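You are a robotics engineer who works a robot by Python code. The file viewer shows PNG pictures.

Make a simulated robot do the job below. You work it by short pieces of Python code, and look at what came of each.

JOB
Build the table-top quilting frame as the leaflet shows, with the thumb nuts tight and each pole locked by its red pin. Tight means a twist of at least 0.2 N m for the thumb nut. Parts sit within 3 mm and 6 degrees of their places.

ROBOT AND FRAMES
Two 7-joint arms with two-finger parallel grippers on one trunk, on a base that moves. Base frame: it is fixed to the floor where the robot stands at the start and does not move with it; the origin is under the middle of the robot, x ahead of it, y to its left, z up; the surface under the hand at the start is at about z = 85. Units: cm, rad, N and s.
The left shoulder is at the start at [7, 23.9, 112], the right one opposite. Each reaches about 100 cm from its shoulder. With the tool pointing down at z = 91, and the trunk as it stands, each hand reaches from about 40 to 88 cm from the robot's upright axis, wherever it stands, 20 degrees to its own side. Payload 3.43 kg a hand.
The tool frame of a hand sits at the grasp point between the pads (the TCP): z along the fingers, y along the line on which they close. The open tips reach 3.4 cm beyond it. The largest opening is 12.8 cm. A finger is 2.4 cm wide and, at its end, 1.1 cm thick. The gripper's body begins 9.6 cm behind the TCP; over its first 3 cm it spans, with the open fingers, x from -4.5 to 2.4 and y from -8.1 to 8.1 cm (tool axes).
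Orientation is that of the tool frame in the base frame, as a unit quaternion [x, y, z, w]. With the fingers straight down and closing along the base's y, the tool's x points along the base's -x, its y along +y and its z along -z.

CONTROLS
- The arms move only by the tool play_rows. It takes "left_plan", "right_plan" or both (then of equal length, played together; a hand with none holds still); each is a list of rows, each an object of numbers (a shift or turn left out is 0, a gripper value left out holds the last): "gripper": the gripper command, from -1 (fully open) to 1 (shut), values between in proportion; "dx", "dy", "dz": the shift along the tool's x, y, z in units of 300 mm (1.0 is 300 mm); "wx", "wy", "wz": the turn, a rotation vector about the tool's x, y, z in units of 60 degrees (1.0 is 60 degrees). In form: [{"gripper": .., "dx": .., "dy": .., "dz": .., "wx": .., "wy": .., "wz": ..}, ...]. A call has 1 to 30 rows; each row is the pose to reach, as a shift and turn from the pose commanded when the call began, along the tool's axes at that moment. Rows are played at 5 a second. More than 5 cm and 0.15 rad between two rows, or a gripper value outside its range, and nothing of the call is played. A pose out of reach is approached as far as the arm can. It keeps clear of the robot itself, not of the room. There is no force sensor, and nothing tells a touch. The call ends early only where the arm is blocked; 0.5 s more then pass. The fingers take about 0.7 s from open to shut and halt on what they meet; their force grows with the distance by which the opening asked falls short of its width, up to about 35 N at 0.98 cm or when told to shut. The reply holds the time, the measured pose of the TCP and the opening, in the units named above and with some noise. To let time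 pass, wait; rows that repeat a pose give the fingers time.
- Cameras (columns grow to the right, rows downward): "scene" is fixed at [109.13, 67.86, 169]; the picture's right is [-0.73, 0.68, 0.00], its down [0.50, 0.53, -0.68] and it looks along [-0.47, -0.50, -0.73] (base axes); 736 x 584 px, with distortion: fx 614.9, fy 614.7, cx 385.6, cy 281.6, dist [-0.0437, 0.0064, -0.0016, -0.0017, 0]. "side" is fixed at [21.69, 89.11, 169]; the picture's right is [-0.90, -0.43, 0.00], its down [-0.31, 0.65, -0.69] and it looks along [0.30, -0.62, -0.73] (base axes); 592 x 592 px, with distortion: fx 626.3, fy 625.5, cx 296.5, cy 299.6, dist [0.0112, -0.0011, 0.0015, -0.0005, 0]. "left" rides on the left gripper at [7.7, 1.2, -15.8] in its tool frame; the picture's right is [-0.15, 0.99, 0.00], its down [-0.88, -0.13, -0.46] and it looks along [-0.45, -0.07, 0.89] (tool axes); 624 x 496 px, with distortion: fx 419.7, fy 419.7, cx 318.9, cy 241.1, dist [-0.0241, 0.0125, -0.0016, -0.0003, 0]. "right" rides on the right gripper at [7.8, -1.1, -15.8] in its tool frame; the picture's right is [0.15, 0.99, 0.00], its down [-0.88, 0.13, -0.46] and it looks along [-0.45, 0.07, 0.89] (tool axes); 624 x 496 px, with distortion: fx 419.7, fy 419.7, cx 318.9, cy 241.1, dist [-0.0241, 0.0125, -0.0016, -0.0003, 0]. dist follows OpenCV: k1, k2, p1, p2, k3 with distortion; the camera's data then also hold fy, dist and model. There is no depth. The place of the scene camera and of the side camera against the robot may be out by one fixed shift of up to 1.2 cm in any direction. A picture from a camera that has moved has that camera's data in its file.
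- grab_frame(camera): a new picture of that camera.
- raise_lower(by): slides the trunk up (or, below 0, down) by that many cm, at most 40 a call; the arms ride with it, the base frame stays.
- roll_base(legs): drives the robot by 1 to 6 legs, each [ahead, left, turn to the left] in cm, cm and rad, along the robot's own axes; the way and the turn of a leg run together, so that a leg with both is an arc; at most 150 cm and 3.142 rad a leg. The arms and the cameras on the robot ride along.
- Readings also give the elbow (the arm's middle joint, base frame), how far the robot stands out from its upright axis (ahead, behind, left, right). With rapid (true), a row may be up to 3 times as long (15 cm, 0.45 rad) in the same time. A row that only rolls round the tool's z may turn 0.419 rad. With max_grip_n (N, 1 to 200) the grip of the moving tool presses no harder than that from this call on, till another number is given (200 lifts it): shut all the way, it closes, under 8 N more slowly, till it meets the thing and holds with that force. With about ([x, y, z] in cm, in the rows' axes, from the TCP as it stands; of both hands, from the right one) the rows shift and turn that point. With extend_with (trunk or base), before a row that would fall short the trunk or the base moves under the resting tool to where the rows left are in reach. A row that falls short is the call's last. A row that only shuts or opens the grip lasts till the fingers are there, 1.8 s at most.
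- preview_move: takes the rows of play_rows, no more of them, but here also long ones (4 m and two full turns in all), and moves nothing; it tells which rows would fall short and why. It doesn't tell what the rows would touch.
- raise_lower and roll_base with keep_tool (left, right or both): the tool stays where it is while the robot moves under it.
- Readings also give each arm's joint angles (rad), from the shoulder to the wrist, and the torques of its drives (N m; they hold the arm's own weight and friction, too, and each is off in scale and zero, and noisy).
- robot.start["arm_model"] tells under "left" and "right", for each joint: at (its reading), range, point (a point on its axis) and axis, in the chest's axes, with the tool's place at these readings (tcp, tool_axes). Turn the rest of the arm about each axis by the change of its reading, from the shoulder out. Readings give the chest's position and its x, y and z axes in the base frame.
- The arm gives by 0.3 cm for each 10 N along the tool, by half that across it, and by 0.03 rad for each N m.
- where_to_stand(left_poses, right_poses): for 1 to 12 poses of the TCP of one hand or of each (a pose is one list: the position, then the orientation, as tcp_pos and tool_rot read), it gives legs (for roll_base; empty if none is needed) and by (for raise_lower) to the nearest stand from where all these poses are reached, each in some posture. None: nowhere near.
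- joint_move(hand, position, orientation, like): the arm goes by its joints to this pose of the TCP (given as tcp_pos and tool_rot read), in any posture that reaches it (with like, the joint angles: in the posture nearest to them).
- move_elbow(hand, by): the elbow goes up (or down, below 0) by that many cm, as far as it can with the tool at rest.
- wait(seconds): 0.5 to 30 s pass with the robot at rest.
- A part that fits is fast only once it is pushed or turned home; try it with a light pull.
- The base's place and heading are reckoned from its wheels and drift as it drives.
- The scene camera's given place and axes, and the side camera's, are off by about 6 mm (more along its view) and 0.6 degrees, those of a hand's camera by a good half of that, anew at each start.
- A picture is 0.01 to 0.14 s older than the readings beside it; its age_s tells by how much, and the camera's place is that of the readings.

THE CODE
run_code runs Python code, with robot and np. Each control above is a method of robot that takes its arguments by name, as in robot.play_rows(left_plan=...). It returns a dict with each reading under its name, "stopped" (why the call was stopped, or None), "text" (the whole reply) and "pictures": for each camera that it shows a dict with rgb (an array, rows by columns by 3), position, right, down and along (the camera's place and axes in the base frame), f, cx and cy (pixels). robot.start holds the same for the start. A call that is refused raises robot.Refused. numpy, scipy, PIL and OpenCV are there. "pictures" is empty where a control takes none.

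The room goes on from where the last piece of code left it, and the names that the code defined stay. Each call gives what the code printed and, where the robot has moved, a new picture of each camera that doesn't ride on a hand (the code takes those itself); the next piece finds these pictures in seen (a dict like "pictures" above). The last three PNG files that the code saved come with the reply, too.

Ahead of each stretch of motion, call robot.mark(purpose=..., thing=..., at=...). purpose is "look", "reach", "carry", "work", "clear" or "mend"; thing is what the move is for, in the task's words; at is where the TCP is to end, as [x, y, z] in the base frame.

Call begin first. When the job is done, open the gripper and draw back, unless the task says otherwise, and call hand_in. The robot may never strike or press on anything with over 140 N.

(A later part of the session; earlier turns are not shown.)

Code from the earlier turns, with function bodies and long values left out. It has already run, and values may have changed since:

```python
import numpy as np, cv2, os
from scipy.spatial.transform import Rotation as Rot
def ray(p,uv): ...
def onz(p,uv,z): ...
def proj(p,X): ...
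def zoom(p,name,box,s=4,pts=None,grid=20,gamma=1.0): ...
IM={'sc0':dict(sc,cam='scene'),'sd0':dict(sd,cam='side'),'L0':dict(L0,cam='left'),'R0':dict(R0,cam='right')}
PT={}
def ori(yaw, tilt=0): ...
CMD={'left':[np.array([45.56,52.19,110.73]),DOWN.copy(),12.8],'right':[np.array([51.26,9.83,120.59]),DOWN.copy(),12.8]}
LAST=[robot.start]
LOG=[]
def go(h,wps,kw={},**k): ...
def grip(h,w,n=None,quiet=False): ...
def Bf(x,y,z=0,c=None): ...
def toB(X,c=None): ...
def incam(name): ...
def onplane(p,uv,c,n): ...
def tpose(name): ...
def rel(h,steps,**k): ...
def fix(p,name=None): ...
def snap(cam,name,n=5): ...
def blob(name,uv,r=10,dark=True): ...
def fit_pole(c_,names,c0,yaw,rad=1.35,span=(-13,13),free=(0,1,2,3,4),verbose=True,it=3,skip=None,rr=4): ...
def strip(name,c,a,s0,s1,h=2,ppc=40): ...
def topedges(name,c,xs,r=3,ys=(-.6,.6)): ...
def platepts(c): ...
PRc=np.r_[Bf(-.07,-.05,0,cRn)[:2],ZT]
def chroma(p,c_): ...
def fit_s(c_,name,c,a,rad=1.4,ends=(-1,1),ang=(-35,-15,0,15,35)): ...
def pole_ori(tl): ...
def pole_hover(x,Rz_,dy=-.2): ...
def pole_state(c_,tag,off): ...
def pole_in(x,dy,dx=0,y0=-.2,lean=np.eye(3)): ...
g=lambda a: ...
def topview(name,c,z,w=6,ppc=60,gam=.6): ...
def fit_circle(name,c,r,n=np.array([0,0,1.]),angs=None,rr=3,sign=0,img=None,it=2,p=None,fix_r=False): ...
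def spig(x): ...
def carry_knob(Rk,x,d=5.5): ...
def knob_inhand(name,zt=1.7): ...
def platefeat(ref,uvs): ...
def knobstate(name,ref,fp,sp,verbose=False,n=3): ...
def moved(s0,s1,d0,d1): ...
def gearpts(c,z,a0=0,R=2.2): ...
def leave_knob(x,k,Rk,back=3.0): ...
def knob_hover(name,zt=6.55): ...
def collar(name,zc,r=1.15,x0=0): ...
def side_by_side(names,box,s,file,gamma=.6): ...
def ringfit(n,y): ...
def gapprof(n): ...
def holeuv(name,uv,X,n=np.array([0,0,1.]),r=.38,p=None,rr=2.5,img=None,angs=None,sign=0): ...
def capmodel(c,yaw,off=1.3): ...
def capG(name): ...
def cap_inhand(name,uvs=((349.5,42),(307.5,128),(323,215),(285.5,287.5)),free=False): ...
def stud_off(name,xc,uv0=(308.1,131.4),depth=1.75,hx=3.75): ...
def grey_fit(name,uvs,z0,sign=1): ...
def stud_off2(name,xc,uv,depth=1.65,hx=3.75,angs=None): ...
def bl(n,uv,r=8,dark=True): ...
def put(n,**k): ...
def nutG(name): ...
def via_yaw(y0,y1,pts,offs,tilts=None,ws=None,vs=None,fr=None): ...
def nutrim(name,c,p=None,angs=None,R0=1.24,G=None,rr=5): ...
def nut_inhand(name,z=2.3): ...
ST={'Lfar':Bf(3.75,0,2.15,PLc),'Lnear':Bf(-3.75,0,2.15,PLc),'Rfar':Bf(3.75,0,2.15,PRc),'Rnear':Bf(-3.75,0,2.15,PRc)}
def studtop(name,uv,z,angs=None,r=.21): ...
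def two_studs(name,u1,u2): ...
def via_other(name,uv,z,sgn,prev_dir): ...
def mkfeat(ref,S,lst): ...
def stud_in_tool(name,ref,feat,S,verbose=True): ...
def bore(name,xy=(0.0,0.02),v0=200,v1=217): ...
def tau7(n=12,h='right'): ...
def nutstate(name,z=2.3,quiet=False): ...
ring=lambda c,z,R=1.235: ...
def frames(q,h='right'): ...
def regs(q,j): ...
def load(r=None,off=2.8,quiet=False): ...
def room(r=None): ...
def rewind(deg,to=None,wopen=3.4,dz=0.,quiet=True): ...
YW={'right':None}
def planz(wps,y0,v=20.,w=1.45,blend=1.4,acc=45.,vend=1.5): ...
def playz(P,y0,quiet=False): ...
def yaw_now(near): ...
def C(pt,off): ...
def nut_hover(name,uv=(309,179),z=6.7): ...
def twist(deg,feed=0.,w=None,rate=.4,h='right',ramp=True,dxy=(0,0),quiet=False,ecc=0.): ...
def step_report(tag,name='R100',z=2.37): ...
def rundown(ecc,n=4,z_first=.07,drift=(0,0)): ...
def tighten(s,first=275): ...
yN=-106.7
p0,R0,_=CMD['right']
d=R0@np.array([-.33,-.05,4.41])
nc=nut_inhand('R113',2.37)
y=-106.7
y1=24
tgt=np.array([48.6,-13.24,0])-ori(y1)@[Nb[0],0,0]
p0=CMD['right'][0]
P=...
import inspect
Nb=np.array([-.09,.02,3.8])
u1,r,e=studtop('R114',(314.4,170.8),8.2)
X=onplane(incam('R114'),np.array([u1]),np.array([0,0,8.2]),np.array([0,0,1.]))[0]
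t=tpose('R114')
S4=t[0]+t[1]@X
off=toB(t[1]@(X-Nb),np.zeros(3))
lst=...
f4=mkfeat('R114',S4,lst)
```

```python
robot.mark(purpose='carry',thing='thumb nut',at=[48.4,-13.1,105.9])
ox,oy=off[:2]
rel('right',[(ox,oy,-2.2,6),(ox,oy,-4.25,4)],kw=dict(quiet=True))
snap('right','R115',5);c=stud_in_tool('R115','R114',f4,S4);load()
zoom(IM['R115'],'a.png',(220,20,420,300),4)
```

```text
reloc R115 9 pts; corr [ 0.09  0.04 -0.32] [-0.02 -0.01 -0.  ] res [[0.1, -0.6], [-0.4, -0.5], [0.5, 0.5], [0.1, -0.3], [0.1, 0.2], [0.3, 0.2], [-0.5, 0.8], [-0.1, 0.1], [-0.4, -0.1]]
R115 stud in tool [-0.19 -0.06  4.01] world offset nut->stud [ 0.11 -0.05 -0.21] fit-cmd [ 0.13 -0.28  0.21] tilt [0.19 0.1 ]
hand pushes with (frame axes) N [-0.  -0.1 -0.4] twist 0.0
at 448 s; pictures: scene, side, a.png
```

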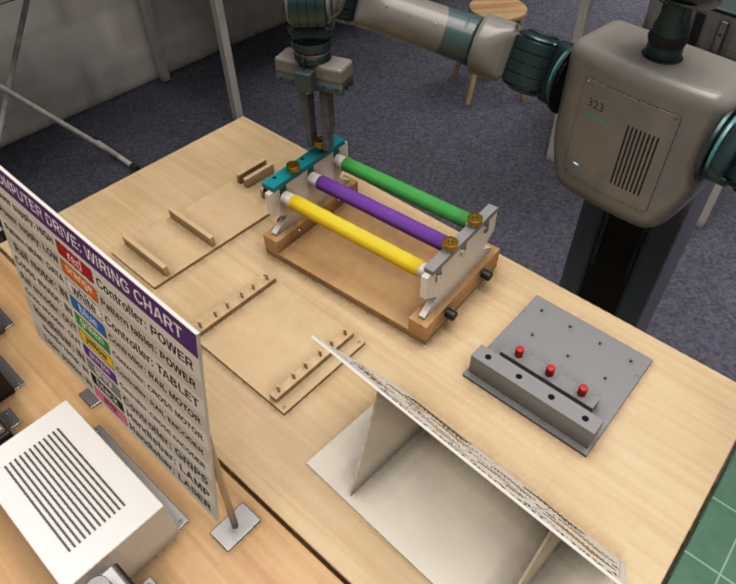

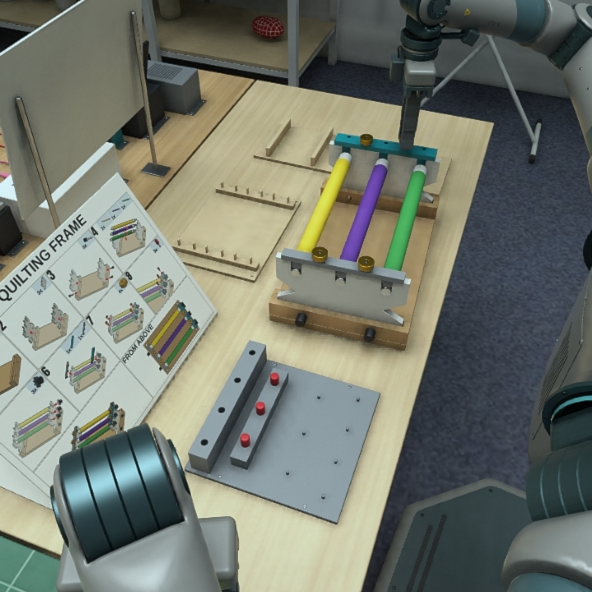

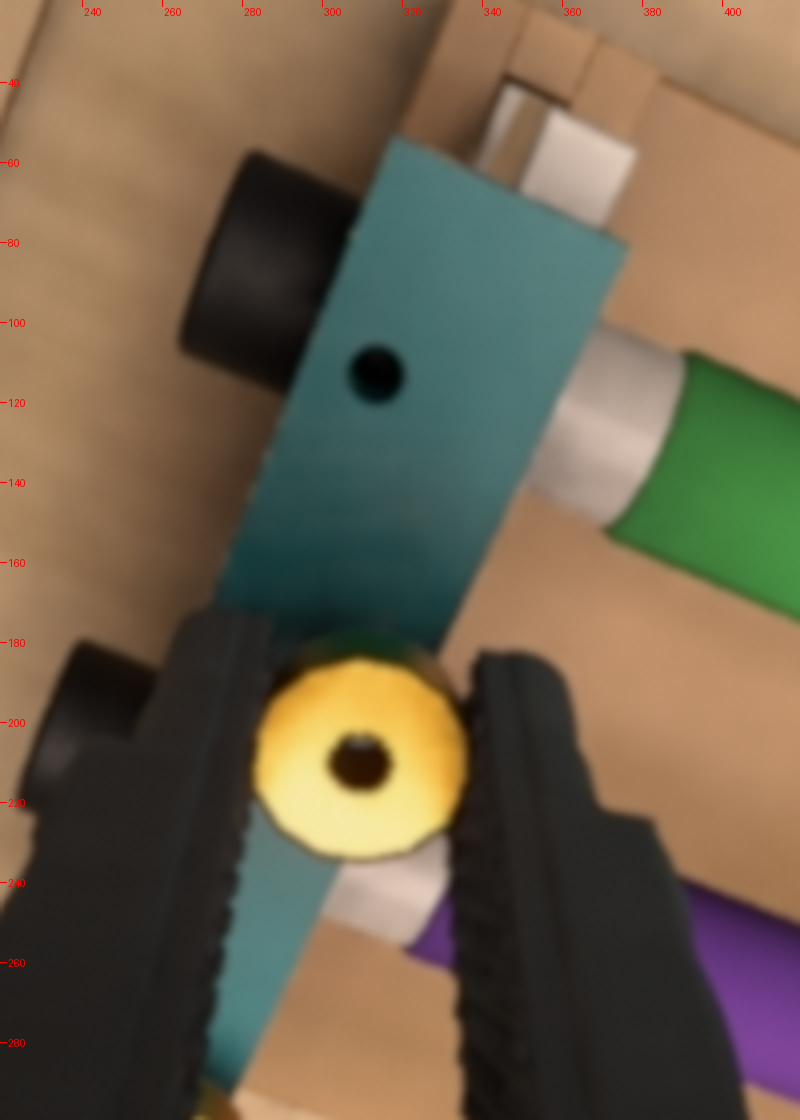

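```python
robot.mark(purpose='work',thing='thumb nut',at=[48.5,-13.2,104.9])
rel('right',[(.11,-.05,-.08,1),(.11,-.05,-.7,1.5)],kw=dict(quiet=True))
snap('right','R116',5);c=stud_in_tool('R116','R114',f4,S4);load();nutstate('R116',2.33)
zoom(IM['R116'],'a.png',(260,150,360,260),7)
```

```text
reloc R116 9 pts; corr [ 0.19  0.01 -0.21] [-0.02  0.    0.01] res [[0.2, -1.0], [-0.5, 0.3], [0.3, -0.0], [0.1, -0.3], [0.2, 0.0], [0.3, -0.0], [-0.6, 0.7], [0.0, 0.2], [-0.8, -0.0]]
R116 stud in tool [-0.04  0.02  3.34] world offset nut->stud [-0.04 -0.02  0.46] fit-cmd [ 0.18 -0.26  0.24] tilt [0.08 0.1 ]
hand pushes with (frame axes) N [-0.2  0.1 -0.3] twist -0.06
R116 phase 2.4 3.7 apothem 1.24 1.219 err 0.0071 0.0057 centre [-0.09  0.02] hole [-0.1   0.03] 0.357 stud below nut top 1.35 (np.float64(203.6), 3.68, -30.8)
at 449 s; pictures: scene, side, a.png
```

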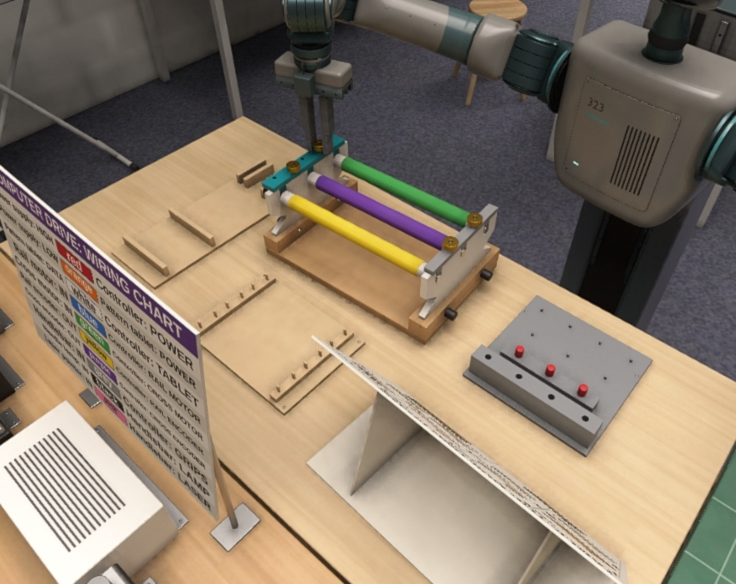

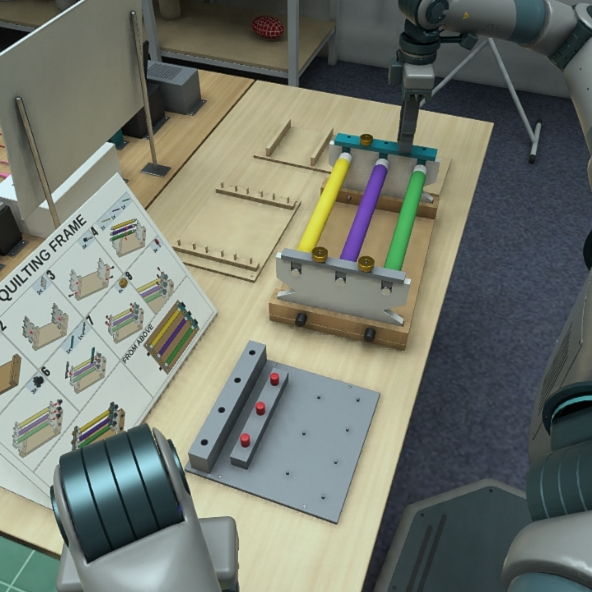

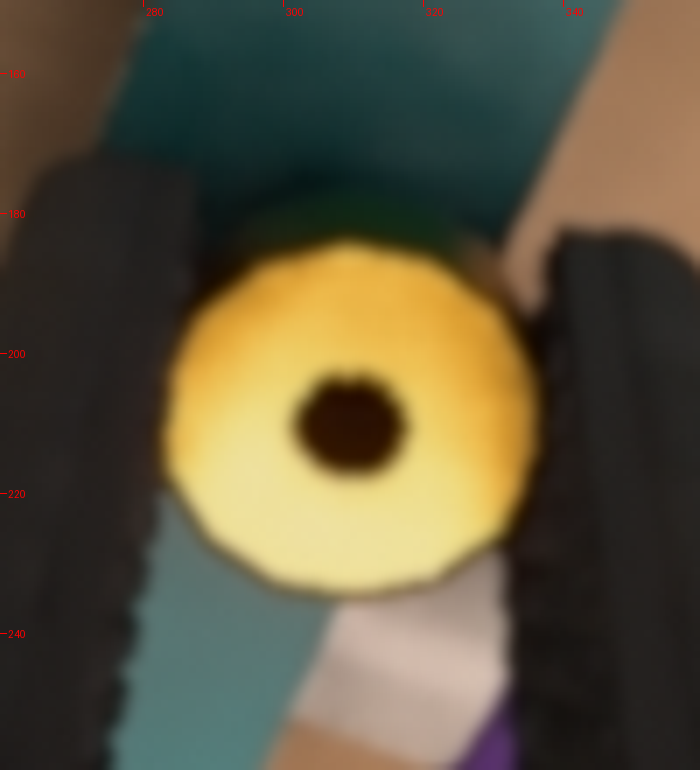

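```python
rel('right',[(-.02,-.01,-.44,1)],kw=dict(quiet=True))
snap('right','R117',5);c=stud_in_tool('R117','R114',f4,S4);load();nutstate('R117',2.33)
zoom(IM['R117'],'a.png',(260,150,360,260),7)
```

```text
reloc R117 9 pts; corr [ 0.17  0.07 -0.26] [-0.02 -0.05  0.02] res [[0.3, -0.5], [0.0, -0.6], [0.5, 0.5], [0.3, 0.0], [-0.1, 0.1], [0.1, -0.0], [-0.6, 0.8], [-0.4, 0.0], [-1.0, -0.2]]
R117 stud in tool [-0.09  0.01  3.07] world offset nut->stud [-0.   -0.01  0.73] fit-cmd [ 0.15 -0.26  0.42] tilt [0.3  0.07]
hand pushes with (frame axes) N [-0.2 -0.  -1.2] twist 0.01
R117 phase 2.5 3.7 apothem 1.239 1.221 err 0.0065 0.0043 centre [-0.09  0.03] hole [-0.09  0.03] 0.362 stud below nut top 0.5 (np.float64(210.1), 2.83, -61.3)
at 450 s; pictures: scene, side, a.png
```

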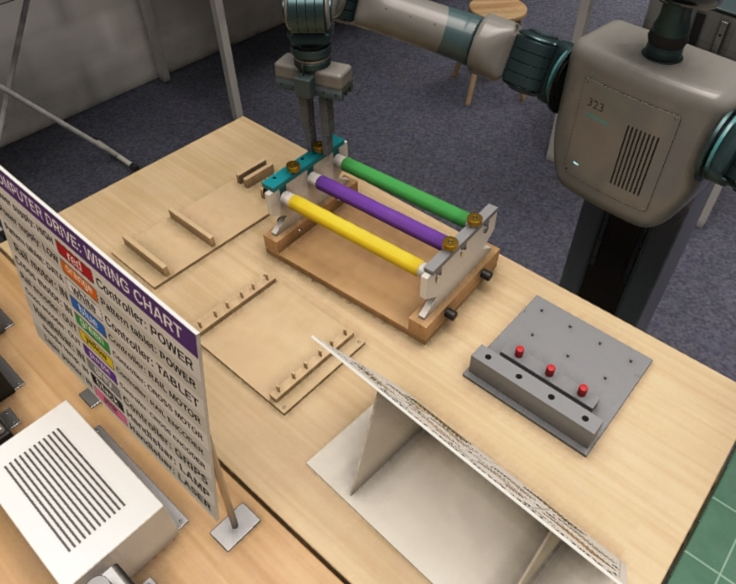

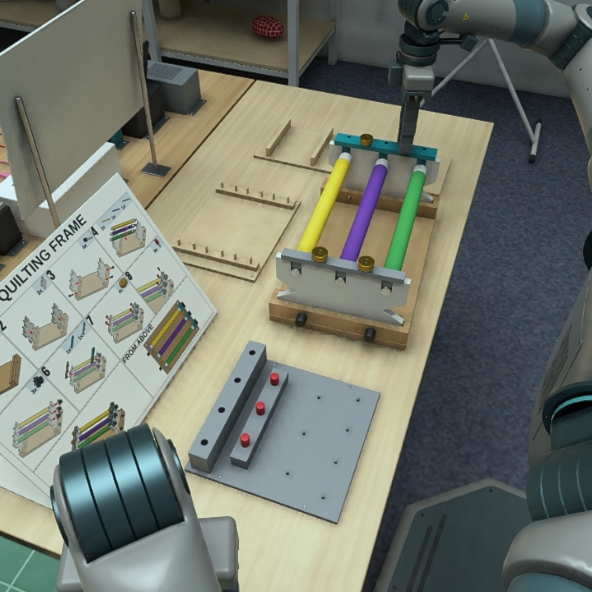

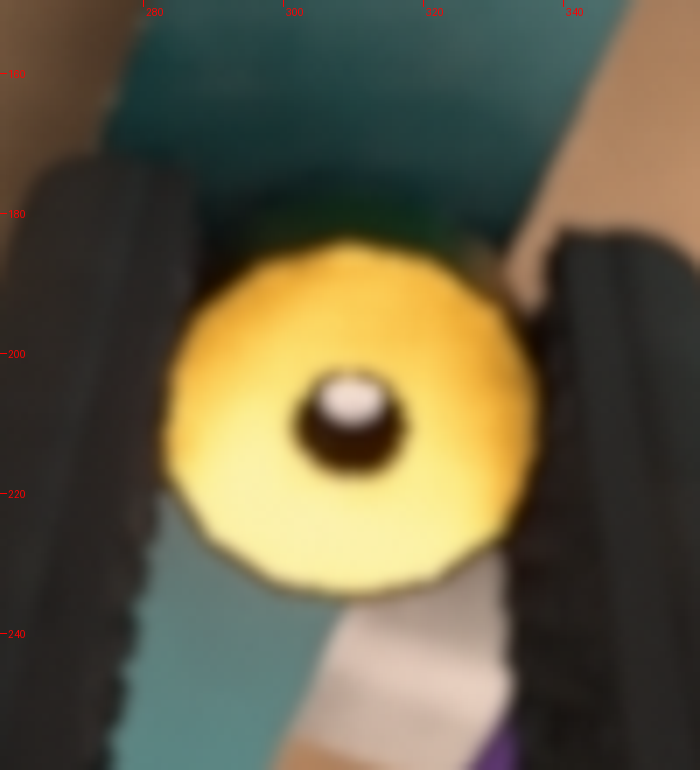

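```python
for k in range(-4,0):
    c_,r_=LOG[k];print(c_['right'][0],r_['right_tcp_pos'],np.array(r_['right_tcp_pos'])-c_['right'][0])
print(room())
```

```text
[ 48.54 -13.27 110.2 ] [48.79, -13.29, 110.18] [ 0.25 -0.02 -0.02]
[ 48.41 -13.12 105.95] [48.65, -13.13, 105.91] [ 0.24 -0.01 -0.04]
[ 48.53 -13.16 105.25] [48.71, -13.17, 105.17] [ 0.18 -0.01 -0.08]
[ 48.51 -13.17 104.81] [48.71, -13.25, 104.86] [ 0.2  -0.08  0.05]
[330.02 -10.03]
at 450 s; pictures: none, as the robot has not moved
```

```python
robot.mark(purpose='work',thing='thumb nut',at=[48.5,-13.2,104.6])
ax,s,ok=rundown(ecc=-.09,z_first=.1);print(ok,CMD['right'][0])
zoom(IM['R100'],'a.png',(260,150,360,260),7)
```

```text
stroke 1 f [ 2.3 -1.  -2.9] twist 0.05 yaw lag -0.35 w 2.32 phase 3.6 hole [-0.1   0.02] depth 0.37 q7 2.73
  regrip f [-1.3  0.3 -1.2] twist -0.02 yaw lag 0.01 w 2.31 phase 9.8 hole [-0.04  0.03] depth 0.38 q7 -2.733
stroke 2 f [ 0.4 -1.3  0.2] twist 0.02 yaw lag 0.22 w 2.31 phase 9.7 hole [-0.04  0.03] depth 0.3 q7 2.724
  regrip f [ 0.4 -0.8 -1.6] twist -0.08 yaw lag 0.24 w 2.32 phase -9.6 hole [0.04 0.03] depth 0.31 q7 -2.74
stroke 3 f [ 1.1 -0.9 -3.1] twist 0.1 yaw lag 0.06 w 2.32 phase -10.6 hole [0.04 0.02] depth 0.23 q7 2.724
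  regrip f [-1.2  0.9 -2.4] twist 0.05 yaw lag 0.01 w 2.3 phase -3.7 hole [-0.02  0.03] depth 0.18 q7 -2.735
stroke 4 f [ 0.5 -0.9 -2.8] twist 0.05 yaw lag 0.22 w 2.3 phase -3.8 hole [-0.03  0.02] depth 0.09 q7 2.726
  regrip f [ 0.3 -0.8  0. ] twist -0.06 yaw lag -0.1 w 2.28 phase 2.7 hole [-0.01  0.02] depth 0.09 q7 -2.735
True [ 48.61 -13.12 104.61]
at 483 s; pictures: scene, side, a.png
```

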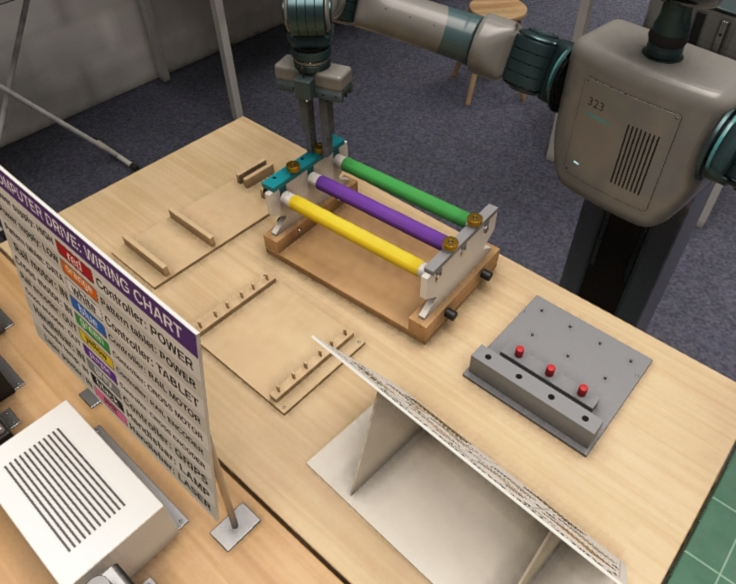

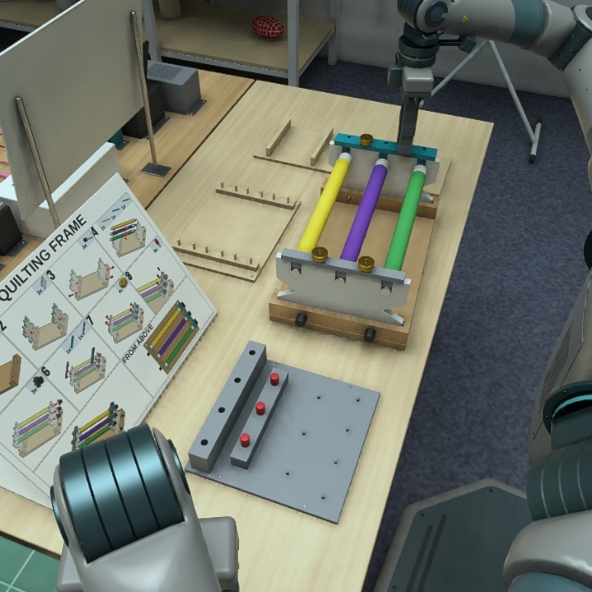

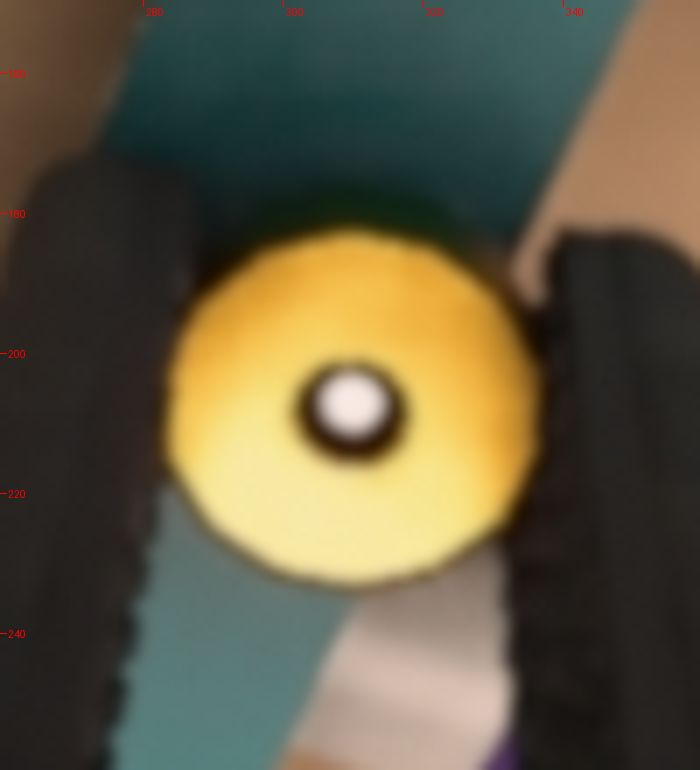

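```python
tot,s=tighten(s);print(tot,CMD['right'][0])
zoom(IM['R100'],'a.png',(260,150,360,260),7)
```

```text
275 f [ 2.8 -1.5  0.7] twist 0.42 yaw lag 0.28 w 2.28 phase 2.0 hole [-0.03  0.02] depth 0.02 q7 2.026
[  50.02 -289.97]
275 [ 48.63 -13.13 104.57]
at 486 s; pictures: scene, side, a.png
```

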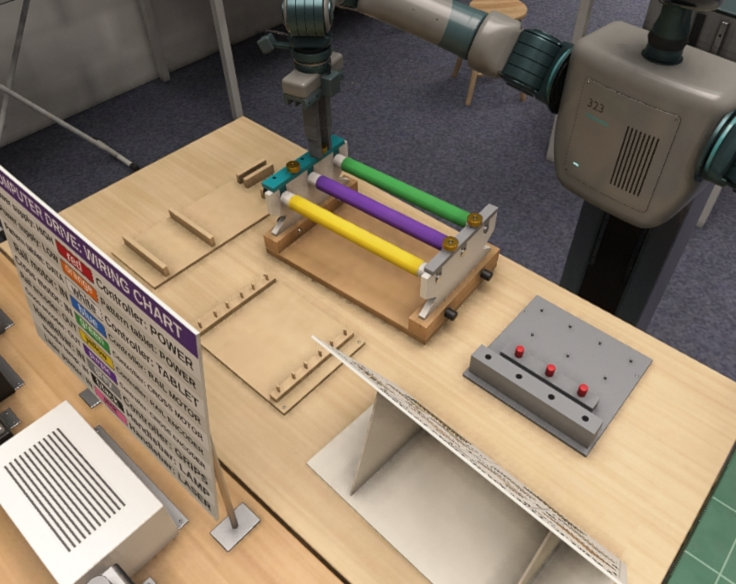

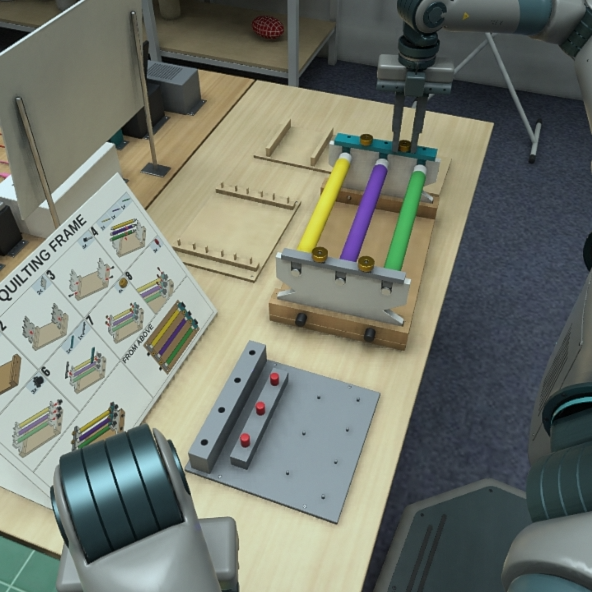

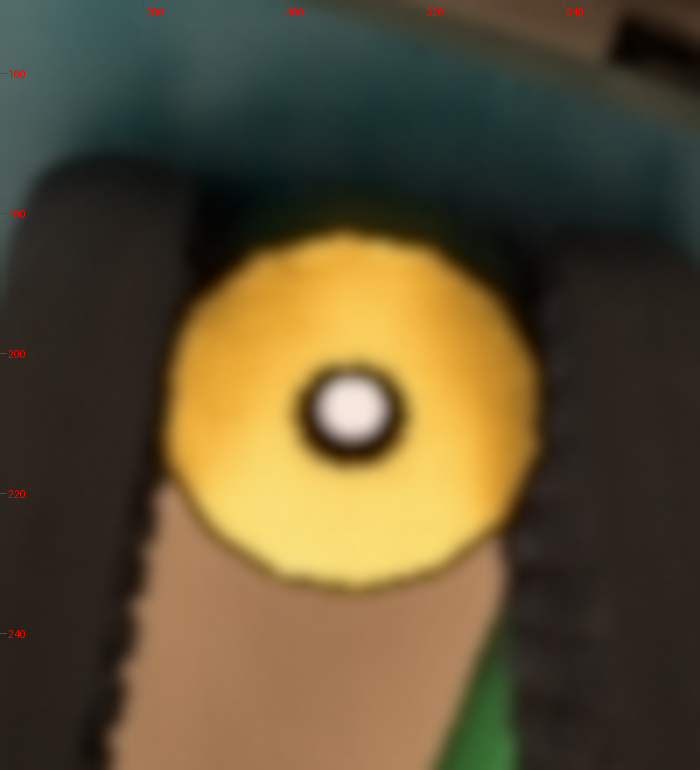

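```python
T=[]
for i in range(8):
    r=robot.grab_frame(camera='right')
    if 'right_joint torques' in r:T.append(load(r,quiet=True)[1])
print(np.round(T,2),np.mean(T) if T else None)
snap('right','R118',5);snap('scene','S118',6);snap('side','D118',6)
print(moved('S60','S118','D60','D118'))
zoom(IM['R118'],'a.png',(0,0,624,496),1.6)
zoom(IM['D118'],'b.png',(0,170,230,480),4)
zoom(IM['S118'],'c.png',(460,290,660,460),5)
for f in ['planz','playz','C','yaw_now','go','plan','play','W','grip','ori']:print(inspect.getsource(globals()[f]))
print(PT)
```

```text
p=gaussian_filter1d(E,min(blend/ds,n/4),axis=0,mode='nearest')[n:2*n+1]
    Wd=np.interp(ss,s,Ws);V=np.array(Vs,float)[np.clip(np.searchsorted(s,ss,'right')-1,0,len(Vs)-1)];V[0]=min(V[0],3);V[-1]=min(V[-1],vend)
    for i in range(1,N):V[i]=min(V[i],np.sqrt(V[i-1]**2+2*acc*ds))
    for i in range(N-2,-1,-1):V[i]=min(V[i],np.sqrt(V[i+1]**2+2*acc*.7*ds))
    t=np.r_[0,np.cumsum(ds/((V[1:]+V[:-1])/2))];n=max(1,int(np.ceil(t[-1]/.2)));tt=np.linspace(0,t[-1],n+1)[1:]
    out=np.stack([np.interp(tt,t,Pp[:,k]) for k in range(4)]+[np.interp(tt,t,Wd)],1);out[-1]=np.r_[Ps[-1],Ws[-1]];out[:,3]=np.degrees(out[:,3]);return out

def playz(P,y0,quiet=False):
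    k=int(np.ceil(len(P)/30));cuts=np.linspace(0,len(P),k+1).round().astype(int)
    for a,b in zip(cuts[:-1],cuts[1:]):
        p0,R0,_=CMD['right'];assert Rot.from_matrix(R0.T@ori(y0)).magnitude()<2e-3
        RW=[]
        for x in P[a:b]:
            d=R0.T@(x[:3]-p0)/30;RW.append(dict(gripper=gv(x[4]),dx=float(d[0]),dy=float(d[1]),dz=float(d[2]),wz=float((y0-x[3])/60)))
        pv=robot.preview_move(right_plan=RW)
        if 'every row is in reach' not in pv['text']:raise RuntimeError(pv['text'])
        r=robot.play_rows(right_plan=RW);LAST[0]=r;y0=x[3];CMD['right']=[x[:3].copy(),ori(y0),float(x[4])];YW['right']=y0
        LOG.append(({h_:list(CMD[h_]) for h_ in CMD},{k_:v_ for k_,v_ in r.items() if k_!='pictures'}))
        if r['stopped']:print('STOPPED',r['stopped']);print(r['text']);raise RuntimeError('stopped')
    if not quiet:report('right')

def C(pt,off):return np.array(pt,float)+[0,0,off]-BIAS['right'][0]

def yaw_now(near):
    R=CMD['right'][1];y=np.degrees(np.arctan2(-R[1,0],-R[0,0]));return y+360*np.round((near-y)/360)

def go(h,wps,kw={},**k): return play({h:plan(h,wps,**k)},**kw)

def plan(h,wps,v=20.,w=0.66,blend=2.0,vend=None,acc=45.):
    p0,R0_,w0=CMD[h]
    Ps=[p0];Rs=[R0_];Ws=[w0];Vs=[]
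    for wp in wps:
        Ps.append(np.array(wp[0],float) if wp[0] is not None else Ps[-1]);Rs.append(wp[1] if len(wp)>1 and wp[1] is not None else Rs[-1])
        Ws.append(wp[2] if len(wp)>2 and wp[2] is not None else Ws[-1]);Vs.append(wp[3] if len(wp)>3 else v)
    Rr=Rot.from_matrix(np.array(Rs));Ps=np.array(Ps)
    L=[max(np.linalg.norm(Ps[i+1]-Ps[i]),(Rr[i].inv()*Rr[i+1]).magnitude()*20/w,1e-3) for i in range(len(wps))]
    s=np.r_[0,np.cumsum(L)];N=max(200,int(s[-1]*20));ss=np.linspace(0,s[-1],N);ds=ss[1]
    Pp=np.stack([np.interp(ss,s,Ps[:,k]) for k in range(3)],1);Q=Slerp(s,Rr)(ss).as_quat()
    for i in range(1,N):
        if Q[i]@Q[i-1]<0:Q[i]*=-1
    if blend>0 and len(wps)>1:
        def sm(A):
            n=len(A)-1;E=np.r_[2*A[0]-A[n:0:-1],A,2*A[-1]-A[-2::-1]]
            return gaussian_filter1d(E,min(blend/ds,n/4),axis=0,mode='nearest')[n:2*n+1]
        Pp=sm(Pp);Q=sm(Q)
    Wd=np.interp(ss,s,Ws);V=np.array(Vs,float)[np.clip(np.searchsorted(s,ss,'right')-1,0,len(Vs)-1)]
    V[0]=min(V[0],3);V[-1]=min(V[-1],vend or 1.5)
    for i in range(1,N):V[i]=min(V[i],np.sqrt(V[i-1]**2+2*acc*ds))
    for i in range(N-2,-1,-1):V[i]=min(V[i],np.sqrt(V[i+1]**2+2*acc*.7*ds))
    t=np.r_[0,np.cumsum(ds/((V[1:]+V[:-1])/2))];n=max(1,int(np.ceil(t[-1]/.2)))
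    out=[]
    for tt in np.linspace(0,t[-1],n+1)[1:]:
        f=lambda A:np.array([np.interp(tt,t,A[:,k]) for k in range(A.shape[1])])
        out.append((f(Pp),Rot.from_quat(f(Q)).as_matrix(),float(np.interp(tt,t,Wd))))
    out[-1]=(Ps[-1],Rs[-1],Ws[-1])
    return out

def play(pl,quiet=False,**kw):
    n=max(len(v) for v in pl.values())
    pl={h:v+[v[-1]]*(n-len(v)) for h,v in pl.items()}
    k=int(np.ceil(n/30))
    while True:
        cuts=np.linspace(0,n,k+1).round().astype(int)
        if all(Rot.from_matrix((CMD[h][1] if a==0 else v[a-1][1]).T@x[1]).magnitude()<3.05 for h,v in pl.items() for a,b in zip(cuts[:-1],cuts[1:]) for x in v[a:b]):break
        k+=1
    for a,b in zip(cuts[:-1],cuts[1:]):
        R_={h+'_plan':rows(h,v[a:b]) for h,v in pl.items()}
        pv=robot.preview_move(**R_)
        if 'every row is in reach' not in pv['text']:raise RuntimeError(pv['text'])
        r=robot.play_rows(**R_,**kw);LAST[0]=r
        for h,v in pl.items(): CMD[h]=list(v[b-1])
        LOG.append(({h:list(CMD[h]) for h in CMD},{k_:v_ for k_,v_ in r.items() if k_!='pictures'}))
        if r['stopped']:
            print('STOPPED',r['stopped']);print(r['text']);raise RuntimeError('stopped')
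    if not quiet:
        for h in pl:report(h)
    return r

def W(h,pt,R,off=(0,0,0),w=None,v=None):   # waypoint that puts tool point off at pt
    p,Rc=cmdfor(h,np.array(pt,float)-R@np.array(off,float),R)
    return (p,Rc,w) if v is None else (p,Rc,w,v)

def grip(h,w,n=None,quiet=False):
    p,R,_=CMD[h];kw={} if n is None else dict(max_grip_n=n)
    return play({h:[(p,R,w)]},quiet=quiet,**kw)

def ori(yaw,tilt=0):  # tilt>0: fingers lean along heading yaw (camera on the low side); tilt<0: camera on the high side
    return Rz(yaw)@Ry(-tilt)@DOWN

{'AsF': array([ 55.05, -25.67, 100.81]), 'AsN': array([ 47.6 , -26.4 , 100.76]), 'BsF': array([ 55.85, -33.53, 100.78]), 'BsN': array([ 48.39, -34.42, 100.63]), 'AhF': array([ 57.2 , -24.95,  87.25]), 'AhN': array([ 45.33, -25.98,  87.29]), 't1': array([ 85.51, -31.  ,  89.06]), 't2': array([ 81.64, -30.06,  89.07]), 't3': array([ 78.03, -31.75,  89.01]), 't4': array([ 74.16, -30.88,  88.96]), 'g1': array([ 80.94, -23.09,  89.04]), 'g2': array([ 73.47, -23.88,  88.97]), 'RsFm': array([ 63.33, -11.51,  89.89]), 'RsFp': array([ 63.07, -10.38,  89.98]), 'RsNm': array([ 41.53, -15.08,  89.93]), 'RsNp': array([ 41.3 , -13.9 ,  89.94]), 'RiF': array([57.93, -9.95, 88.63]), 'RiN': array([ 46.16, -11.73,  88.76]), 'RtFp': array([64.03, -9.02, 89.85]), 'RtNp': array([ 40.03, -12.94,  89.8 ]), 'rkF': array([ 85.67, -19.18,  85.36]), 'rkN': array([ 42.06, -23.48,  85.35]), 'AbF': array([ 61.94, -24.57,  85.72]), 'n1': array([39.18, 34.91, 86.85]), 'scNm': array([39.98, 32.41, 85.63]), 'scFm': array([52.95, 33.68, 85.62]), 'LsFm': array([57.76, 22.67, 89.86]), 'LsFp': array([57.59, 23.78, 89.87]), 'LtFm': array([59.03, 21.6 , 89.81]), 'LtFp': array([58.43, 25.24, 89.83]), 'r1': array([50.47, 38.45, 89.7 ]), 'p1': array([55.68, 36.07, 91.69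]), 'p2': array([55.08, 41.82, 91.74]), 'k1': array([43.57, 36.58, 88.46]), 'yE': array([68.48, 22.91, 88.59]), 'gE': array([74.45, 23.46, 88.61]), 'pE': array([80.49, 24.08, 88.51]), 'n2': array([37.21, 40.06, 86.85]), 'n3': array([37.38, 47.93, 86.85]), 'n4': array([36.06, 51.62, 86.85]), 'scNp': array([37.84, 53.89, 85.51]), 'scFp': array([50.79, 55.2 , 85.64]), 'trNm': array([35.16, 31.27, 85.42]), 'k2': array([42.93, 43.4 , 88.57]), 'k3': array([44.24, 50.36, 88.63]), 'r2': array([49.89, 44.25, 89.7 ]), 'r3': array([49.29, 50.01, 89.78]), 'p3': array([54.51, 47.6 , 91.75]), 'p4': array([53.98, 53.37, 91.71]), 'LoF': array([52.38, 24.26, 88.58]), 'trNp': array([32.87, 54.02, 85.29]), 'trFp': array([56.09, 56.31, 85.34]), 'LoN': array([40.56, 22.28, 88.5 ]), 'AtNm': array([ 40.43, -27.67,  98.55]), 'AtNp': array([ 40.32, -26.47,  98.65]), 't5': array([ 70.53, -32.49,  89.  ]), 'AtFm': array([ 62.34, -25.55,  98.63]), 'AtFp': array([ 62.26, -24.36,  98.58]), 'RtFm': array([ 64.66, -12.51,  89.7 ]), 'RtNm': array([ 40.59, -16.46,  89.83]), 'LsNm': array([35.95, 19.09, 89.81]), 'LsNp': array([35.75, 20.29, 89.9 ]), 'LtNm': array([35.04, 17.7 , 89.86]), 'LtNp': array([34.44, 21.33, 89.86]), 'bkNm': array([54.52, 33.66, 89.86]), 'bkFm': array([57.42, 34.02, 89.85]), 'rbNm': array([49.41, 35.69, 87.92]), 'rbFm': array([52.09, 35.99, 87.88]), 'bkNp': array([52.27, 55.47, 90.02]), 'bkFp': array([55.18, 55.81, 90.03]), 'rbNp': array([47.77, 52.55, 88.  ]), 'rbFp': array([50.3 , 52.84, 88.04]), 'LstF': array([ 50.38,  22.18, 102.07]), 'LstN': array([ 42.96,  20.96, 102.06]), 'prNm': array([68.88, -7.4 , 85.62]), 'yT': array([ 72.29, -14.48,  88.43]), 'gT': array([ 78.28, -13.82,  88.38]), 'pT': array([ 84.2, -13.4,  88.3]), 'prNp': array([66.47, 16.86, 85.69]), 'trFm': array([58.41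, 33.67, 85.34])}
at 486 s; pictures: a.png, b.png, c.png
```

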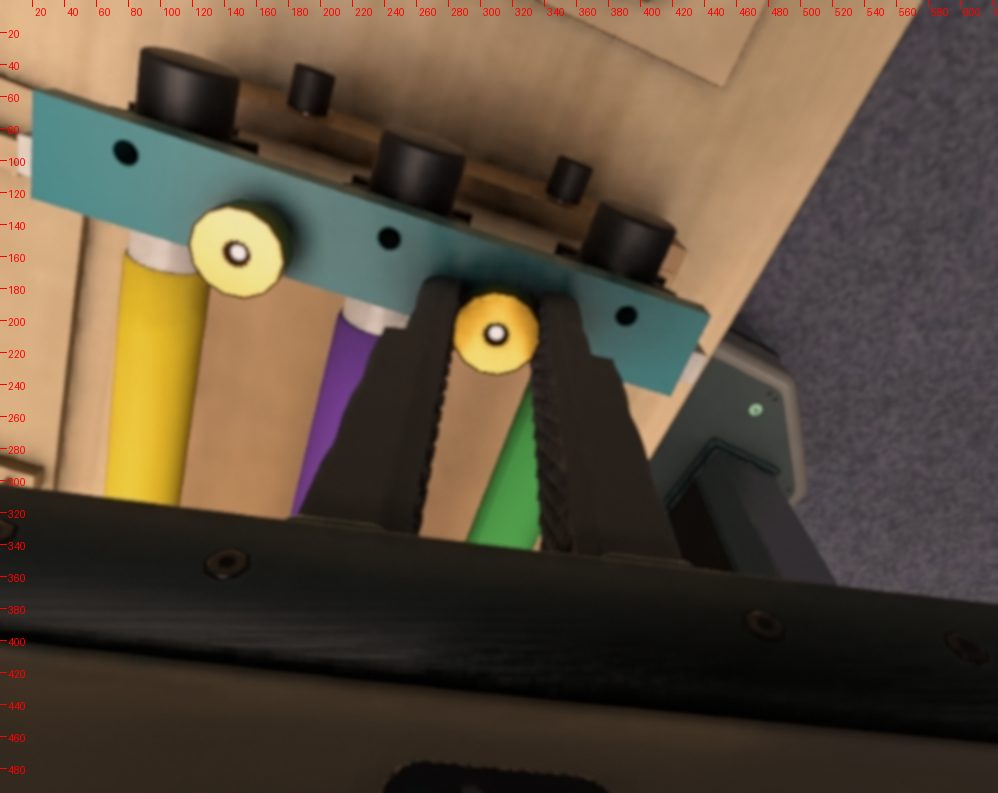

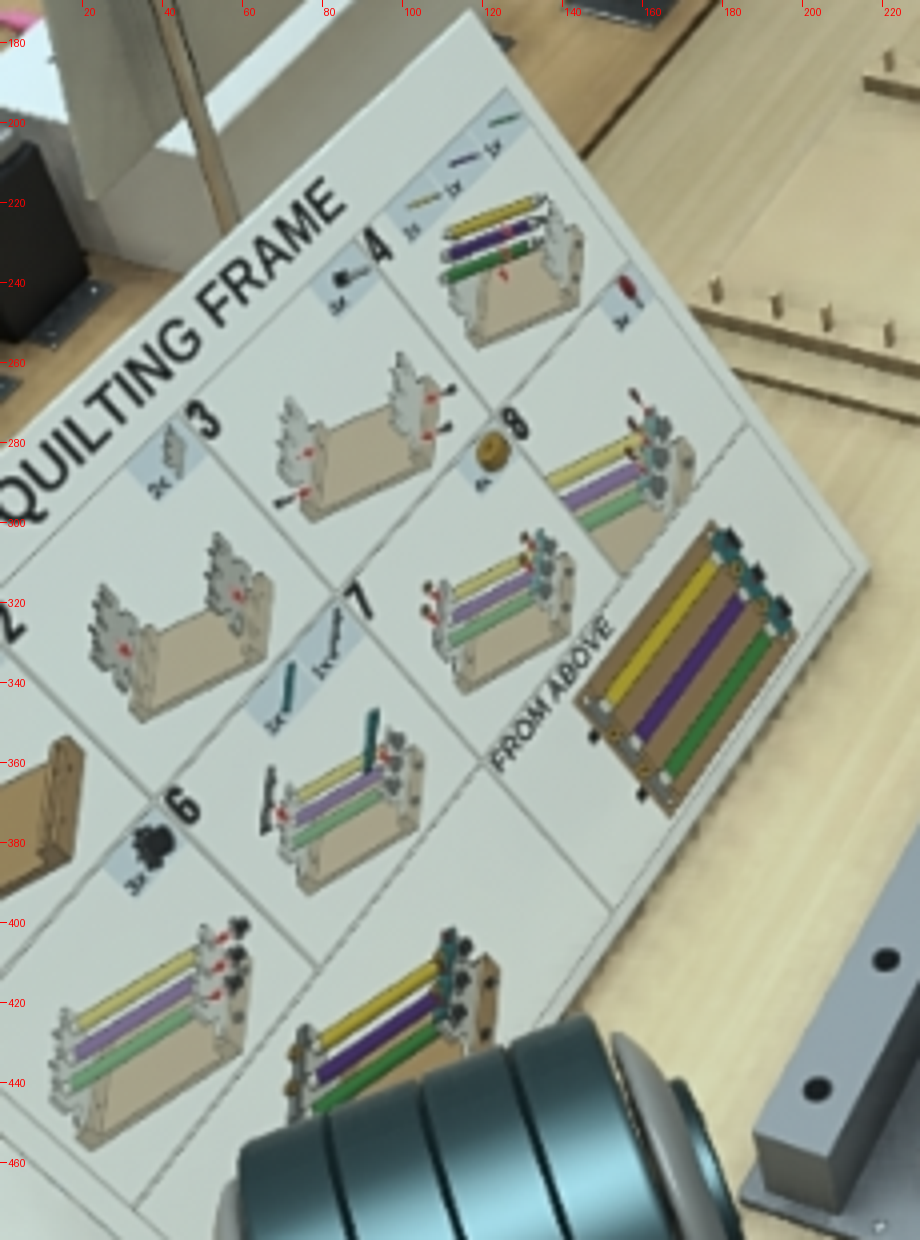

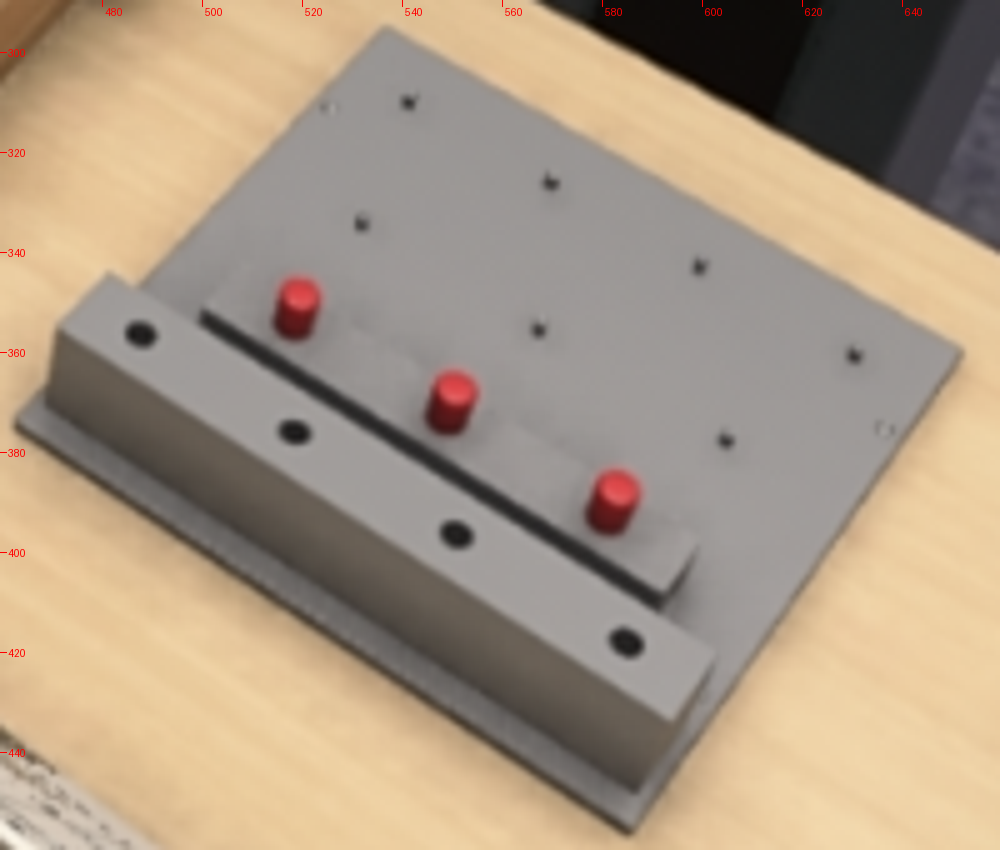

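```python
print(np.round(T,2),np.mean(T) if T else None)
moved('S60','S118','D60','D118')
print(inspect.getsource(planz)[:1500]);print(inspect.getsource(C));print(yaw_now(-250),YW,CMD['right'])
zoom(IM['R118'],'a.png',(20,10,460,230),3,gamma=.5)
```

```text
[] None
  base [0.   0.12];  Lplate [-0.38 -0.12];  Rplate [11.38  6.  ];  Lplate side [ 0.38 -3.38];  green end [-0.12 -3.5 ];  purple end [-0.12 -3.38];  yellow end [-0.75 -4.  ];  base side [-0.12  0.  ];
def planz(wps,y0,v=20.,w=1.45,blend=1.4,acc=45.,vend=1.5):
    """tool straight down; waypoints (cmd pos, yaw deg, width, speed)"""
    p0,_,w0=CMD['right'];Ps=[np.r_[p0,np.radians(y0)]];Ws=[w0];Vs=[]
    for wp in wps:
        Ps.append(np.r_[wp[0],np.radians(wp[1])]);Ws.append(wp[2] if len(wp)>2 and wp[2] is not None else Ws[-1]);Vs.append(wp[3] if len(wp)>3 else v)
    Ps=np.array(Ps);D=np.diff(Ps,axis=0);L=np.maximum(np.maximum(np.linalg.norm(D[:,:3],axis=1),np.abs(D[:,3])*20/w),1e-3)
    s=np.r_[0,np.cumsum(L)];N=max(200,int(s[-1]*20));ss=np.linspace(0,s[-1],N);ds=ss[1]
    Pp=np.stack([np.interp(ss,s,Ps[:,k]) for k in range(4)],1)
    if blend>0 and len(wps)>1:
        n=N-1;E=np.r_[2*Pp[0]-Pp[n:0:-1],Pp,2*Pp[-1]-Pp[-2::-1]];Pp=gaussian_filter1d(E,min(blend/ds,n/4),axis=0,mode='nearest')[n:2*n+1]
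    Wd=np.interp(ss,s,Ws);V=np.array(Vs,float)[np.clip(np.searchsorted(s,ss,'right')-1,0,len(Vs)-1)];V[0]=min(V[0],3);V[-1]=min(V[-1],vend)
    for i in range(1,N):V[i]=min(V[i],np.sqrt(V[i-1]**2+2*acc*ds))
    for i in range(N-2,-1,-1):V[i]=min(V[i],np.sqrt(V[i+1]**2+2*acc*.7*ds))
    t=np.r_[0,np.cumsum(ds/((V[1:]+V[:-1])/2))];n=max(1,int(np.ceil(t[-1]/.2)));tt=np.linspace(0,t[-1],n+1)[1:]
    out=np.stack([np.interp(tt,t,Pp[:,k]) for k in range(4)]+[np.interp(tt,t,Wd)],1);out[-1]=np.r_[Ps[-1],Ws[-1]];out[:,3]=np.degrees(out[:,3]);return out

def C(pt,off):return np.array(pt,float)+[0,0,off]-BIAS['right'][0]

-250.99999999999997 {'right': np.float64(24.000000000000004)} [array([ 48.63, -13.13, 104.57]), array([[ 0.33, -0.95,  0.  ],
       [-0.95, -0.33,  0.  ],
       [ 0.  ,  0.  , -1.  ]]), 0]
at 486 s; pictures: a.png
```

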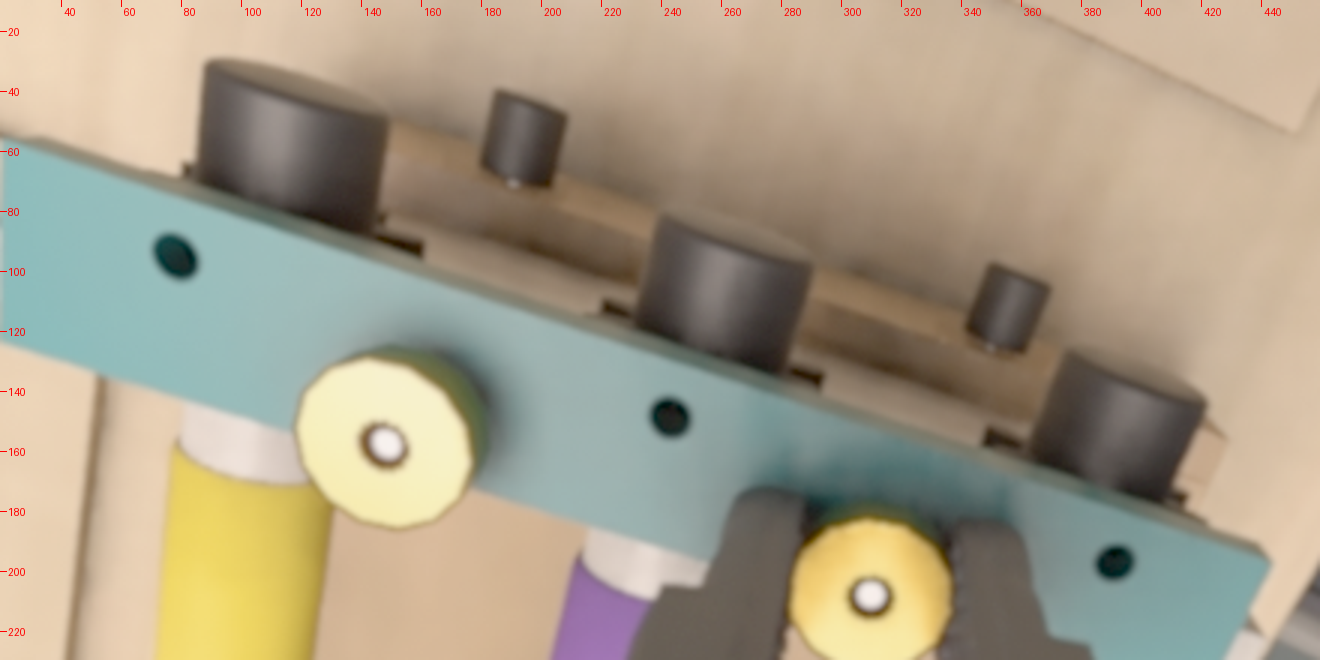

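```python
pD=fix('D118');pS=fix('S118')
print(onz(pD,np.array([[215,313.],[150,410]]),85.3))
# leaflet top corner seen by both cameras
def tri2(u1,u2):
    o1,o2=pS['position'],pD['position'];d1=ray(pS,np.array([u1],float))[0];d2=ray(pD,np.array([u2],float))[0]
    A=np.c_[d1,-d2];t=np.linalg.lstsq(A,o2-o1,rcond=None)[0];a,b=o1+t[0]*d1,o2+t[1]*d2;return (a+b)/2,np.linalg.norm(a-b)
print(tri2((313,338),(117,172)))
for k,u1,u2 in [('r1',(519.5,348.5),(274.5,377)),('r2',(550.5,367),(260.5,406)),('r3',(583,387),(245,438))]:print(k,tri2(u1,u2),PT[k])
def quat(R):return Rot.from_matrix(R).as_quat().tolist()
for yw in [-170.7,9.3]:
    P=[list(C(PT[k],1.95))+quat(ori(yw)) for k in ['r1','r2','r3']]+[list(Bf(x,-1.27,6,PRc))+quat(ori(yw)) for x in (-7.5,0,7.5)]
    r=robot.where_to_stand(right_poses=[[float(a) for a in p] for p in P]);print(yw,r['text'])
print(LAST[0]['text'])
```

```text
[[67.96 27.91 85.3 ]
 [66.49 50.12 85.3 ]]
(array([ 82.81,  28.39, 111.28]), np.float64(0.41185320703121314))
r1 (array([50.33, 38.46, 89.4 ]), np.float64(0.10432319035390558)) [50.47 38.45 89.7 ]
r2 (array([49.74, 44.21, 89.47]), np.float64(0.10699640340855762)) [49.89 44.25 89.7 ]
r3 (array([49.17, 50.  , 89.44]), np.float64(0.12827657573374235)) [49.29 50.01 89.78]
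-170.7 legs: []
by: 0.0
9.3 legs: []
by: 0.0
time_s: 486.5
left_tcp_pos: [39.37, 78.17, 108.15]
left_tool_rot: [0.499, 0.867, -0.001, -0.002]
left_width: 4.51
left_joint angles: [2.115, 1.445, -1.559, 2.044, 1.908, -2.025, -0.374]
left_joint torques: [11.56, -11.57, 8.06, -1.86, -0.03, -0.1, -0.05]
left_elbow: [13.89, 94.27, 116.28]
right_tcp_pos: [48.66, -13.12, 104.56]
right_tool_rot: [0.816, -0.579, -0.002, 0.001]
right_width: 2.28
right_joint angles: [2.182, 1.197, -1.861, 1.99, -1.253, 1.74, 2.026]
right_joint torques: [17.13, -12.93, 9.19, -4.46, -0.82, -0.49, 0.39]
right_elbow: [23.38, -34.56, 121.57]
right joints allow a turn about the tool's z of: [0.873, -5.061]
trunk travel left (down, up): [-59.7, 34.3]
robot x, y, heading: [-0.28, 27.97, 0.013]
stands out: [55.4, 29.9, 73.3, 70.5]
chest position: [0.26, 27.98, 111.7]
chest axes: [[1.0, 0.0066, -0.0022], [-0.0066, 1.0, -0.0003], [0.0022, 0.0003, 1.0]]
at 486 s; pictures: scene, side
```

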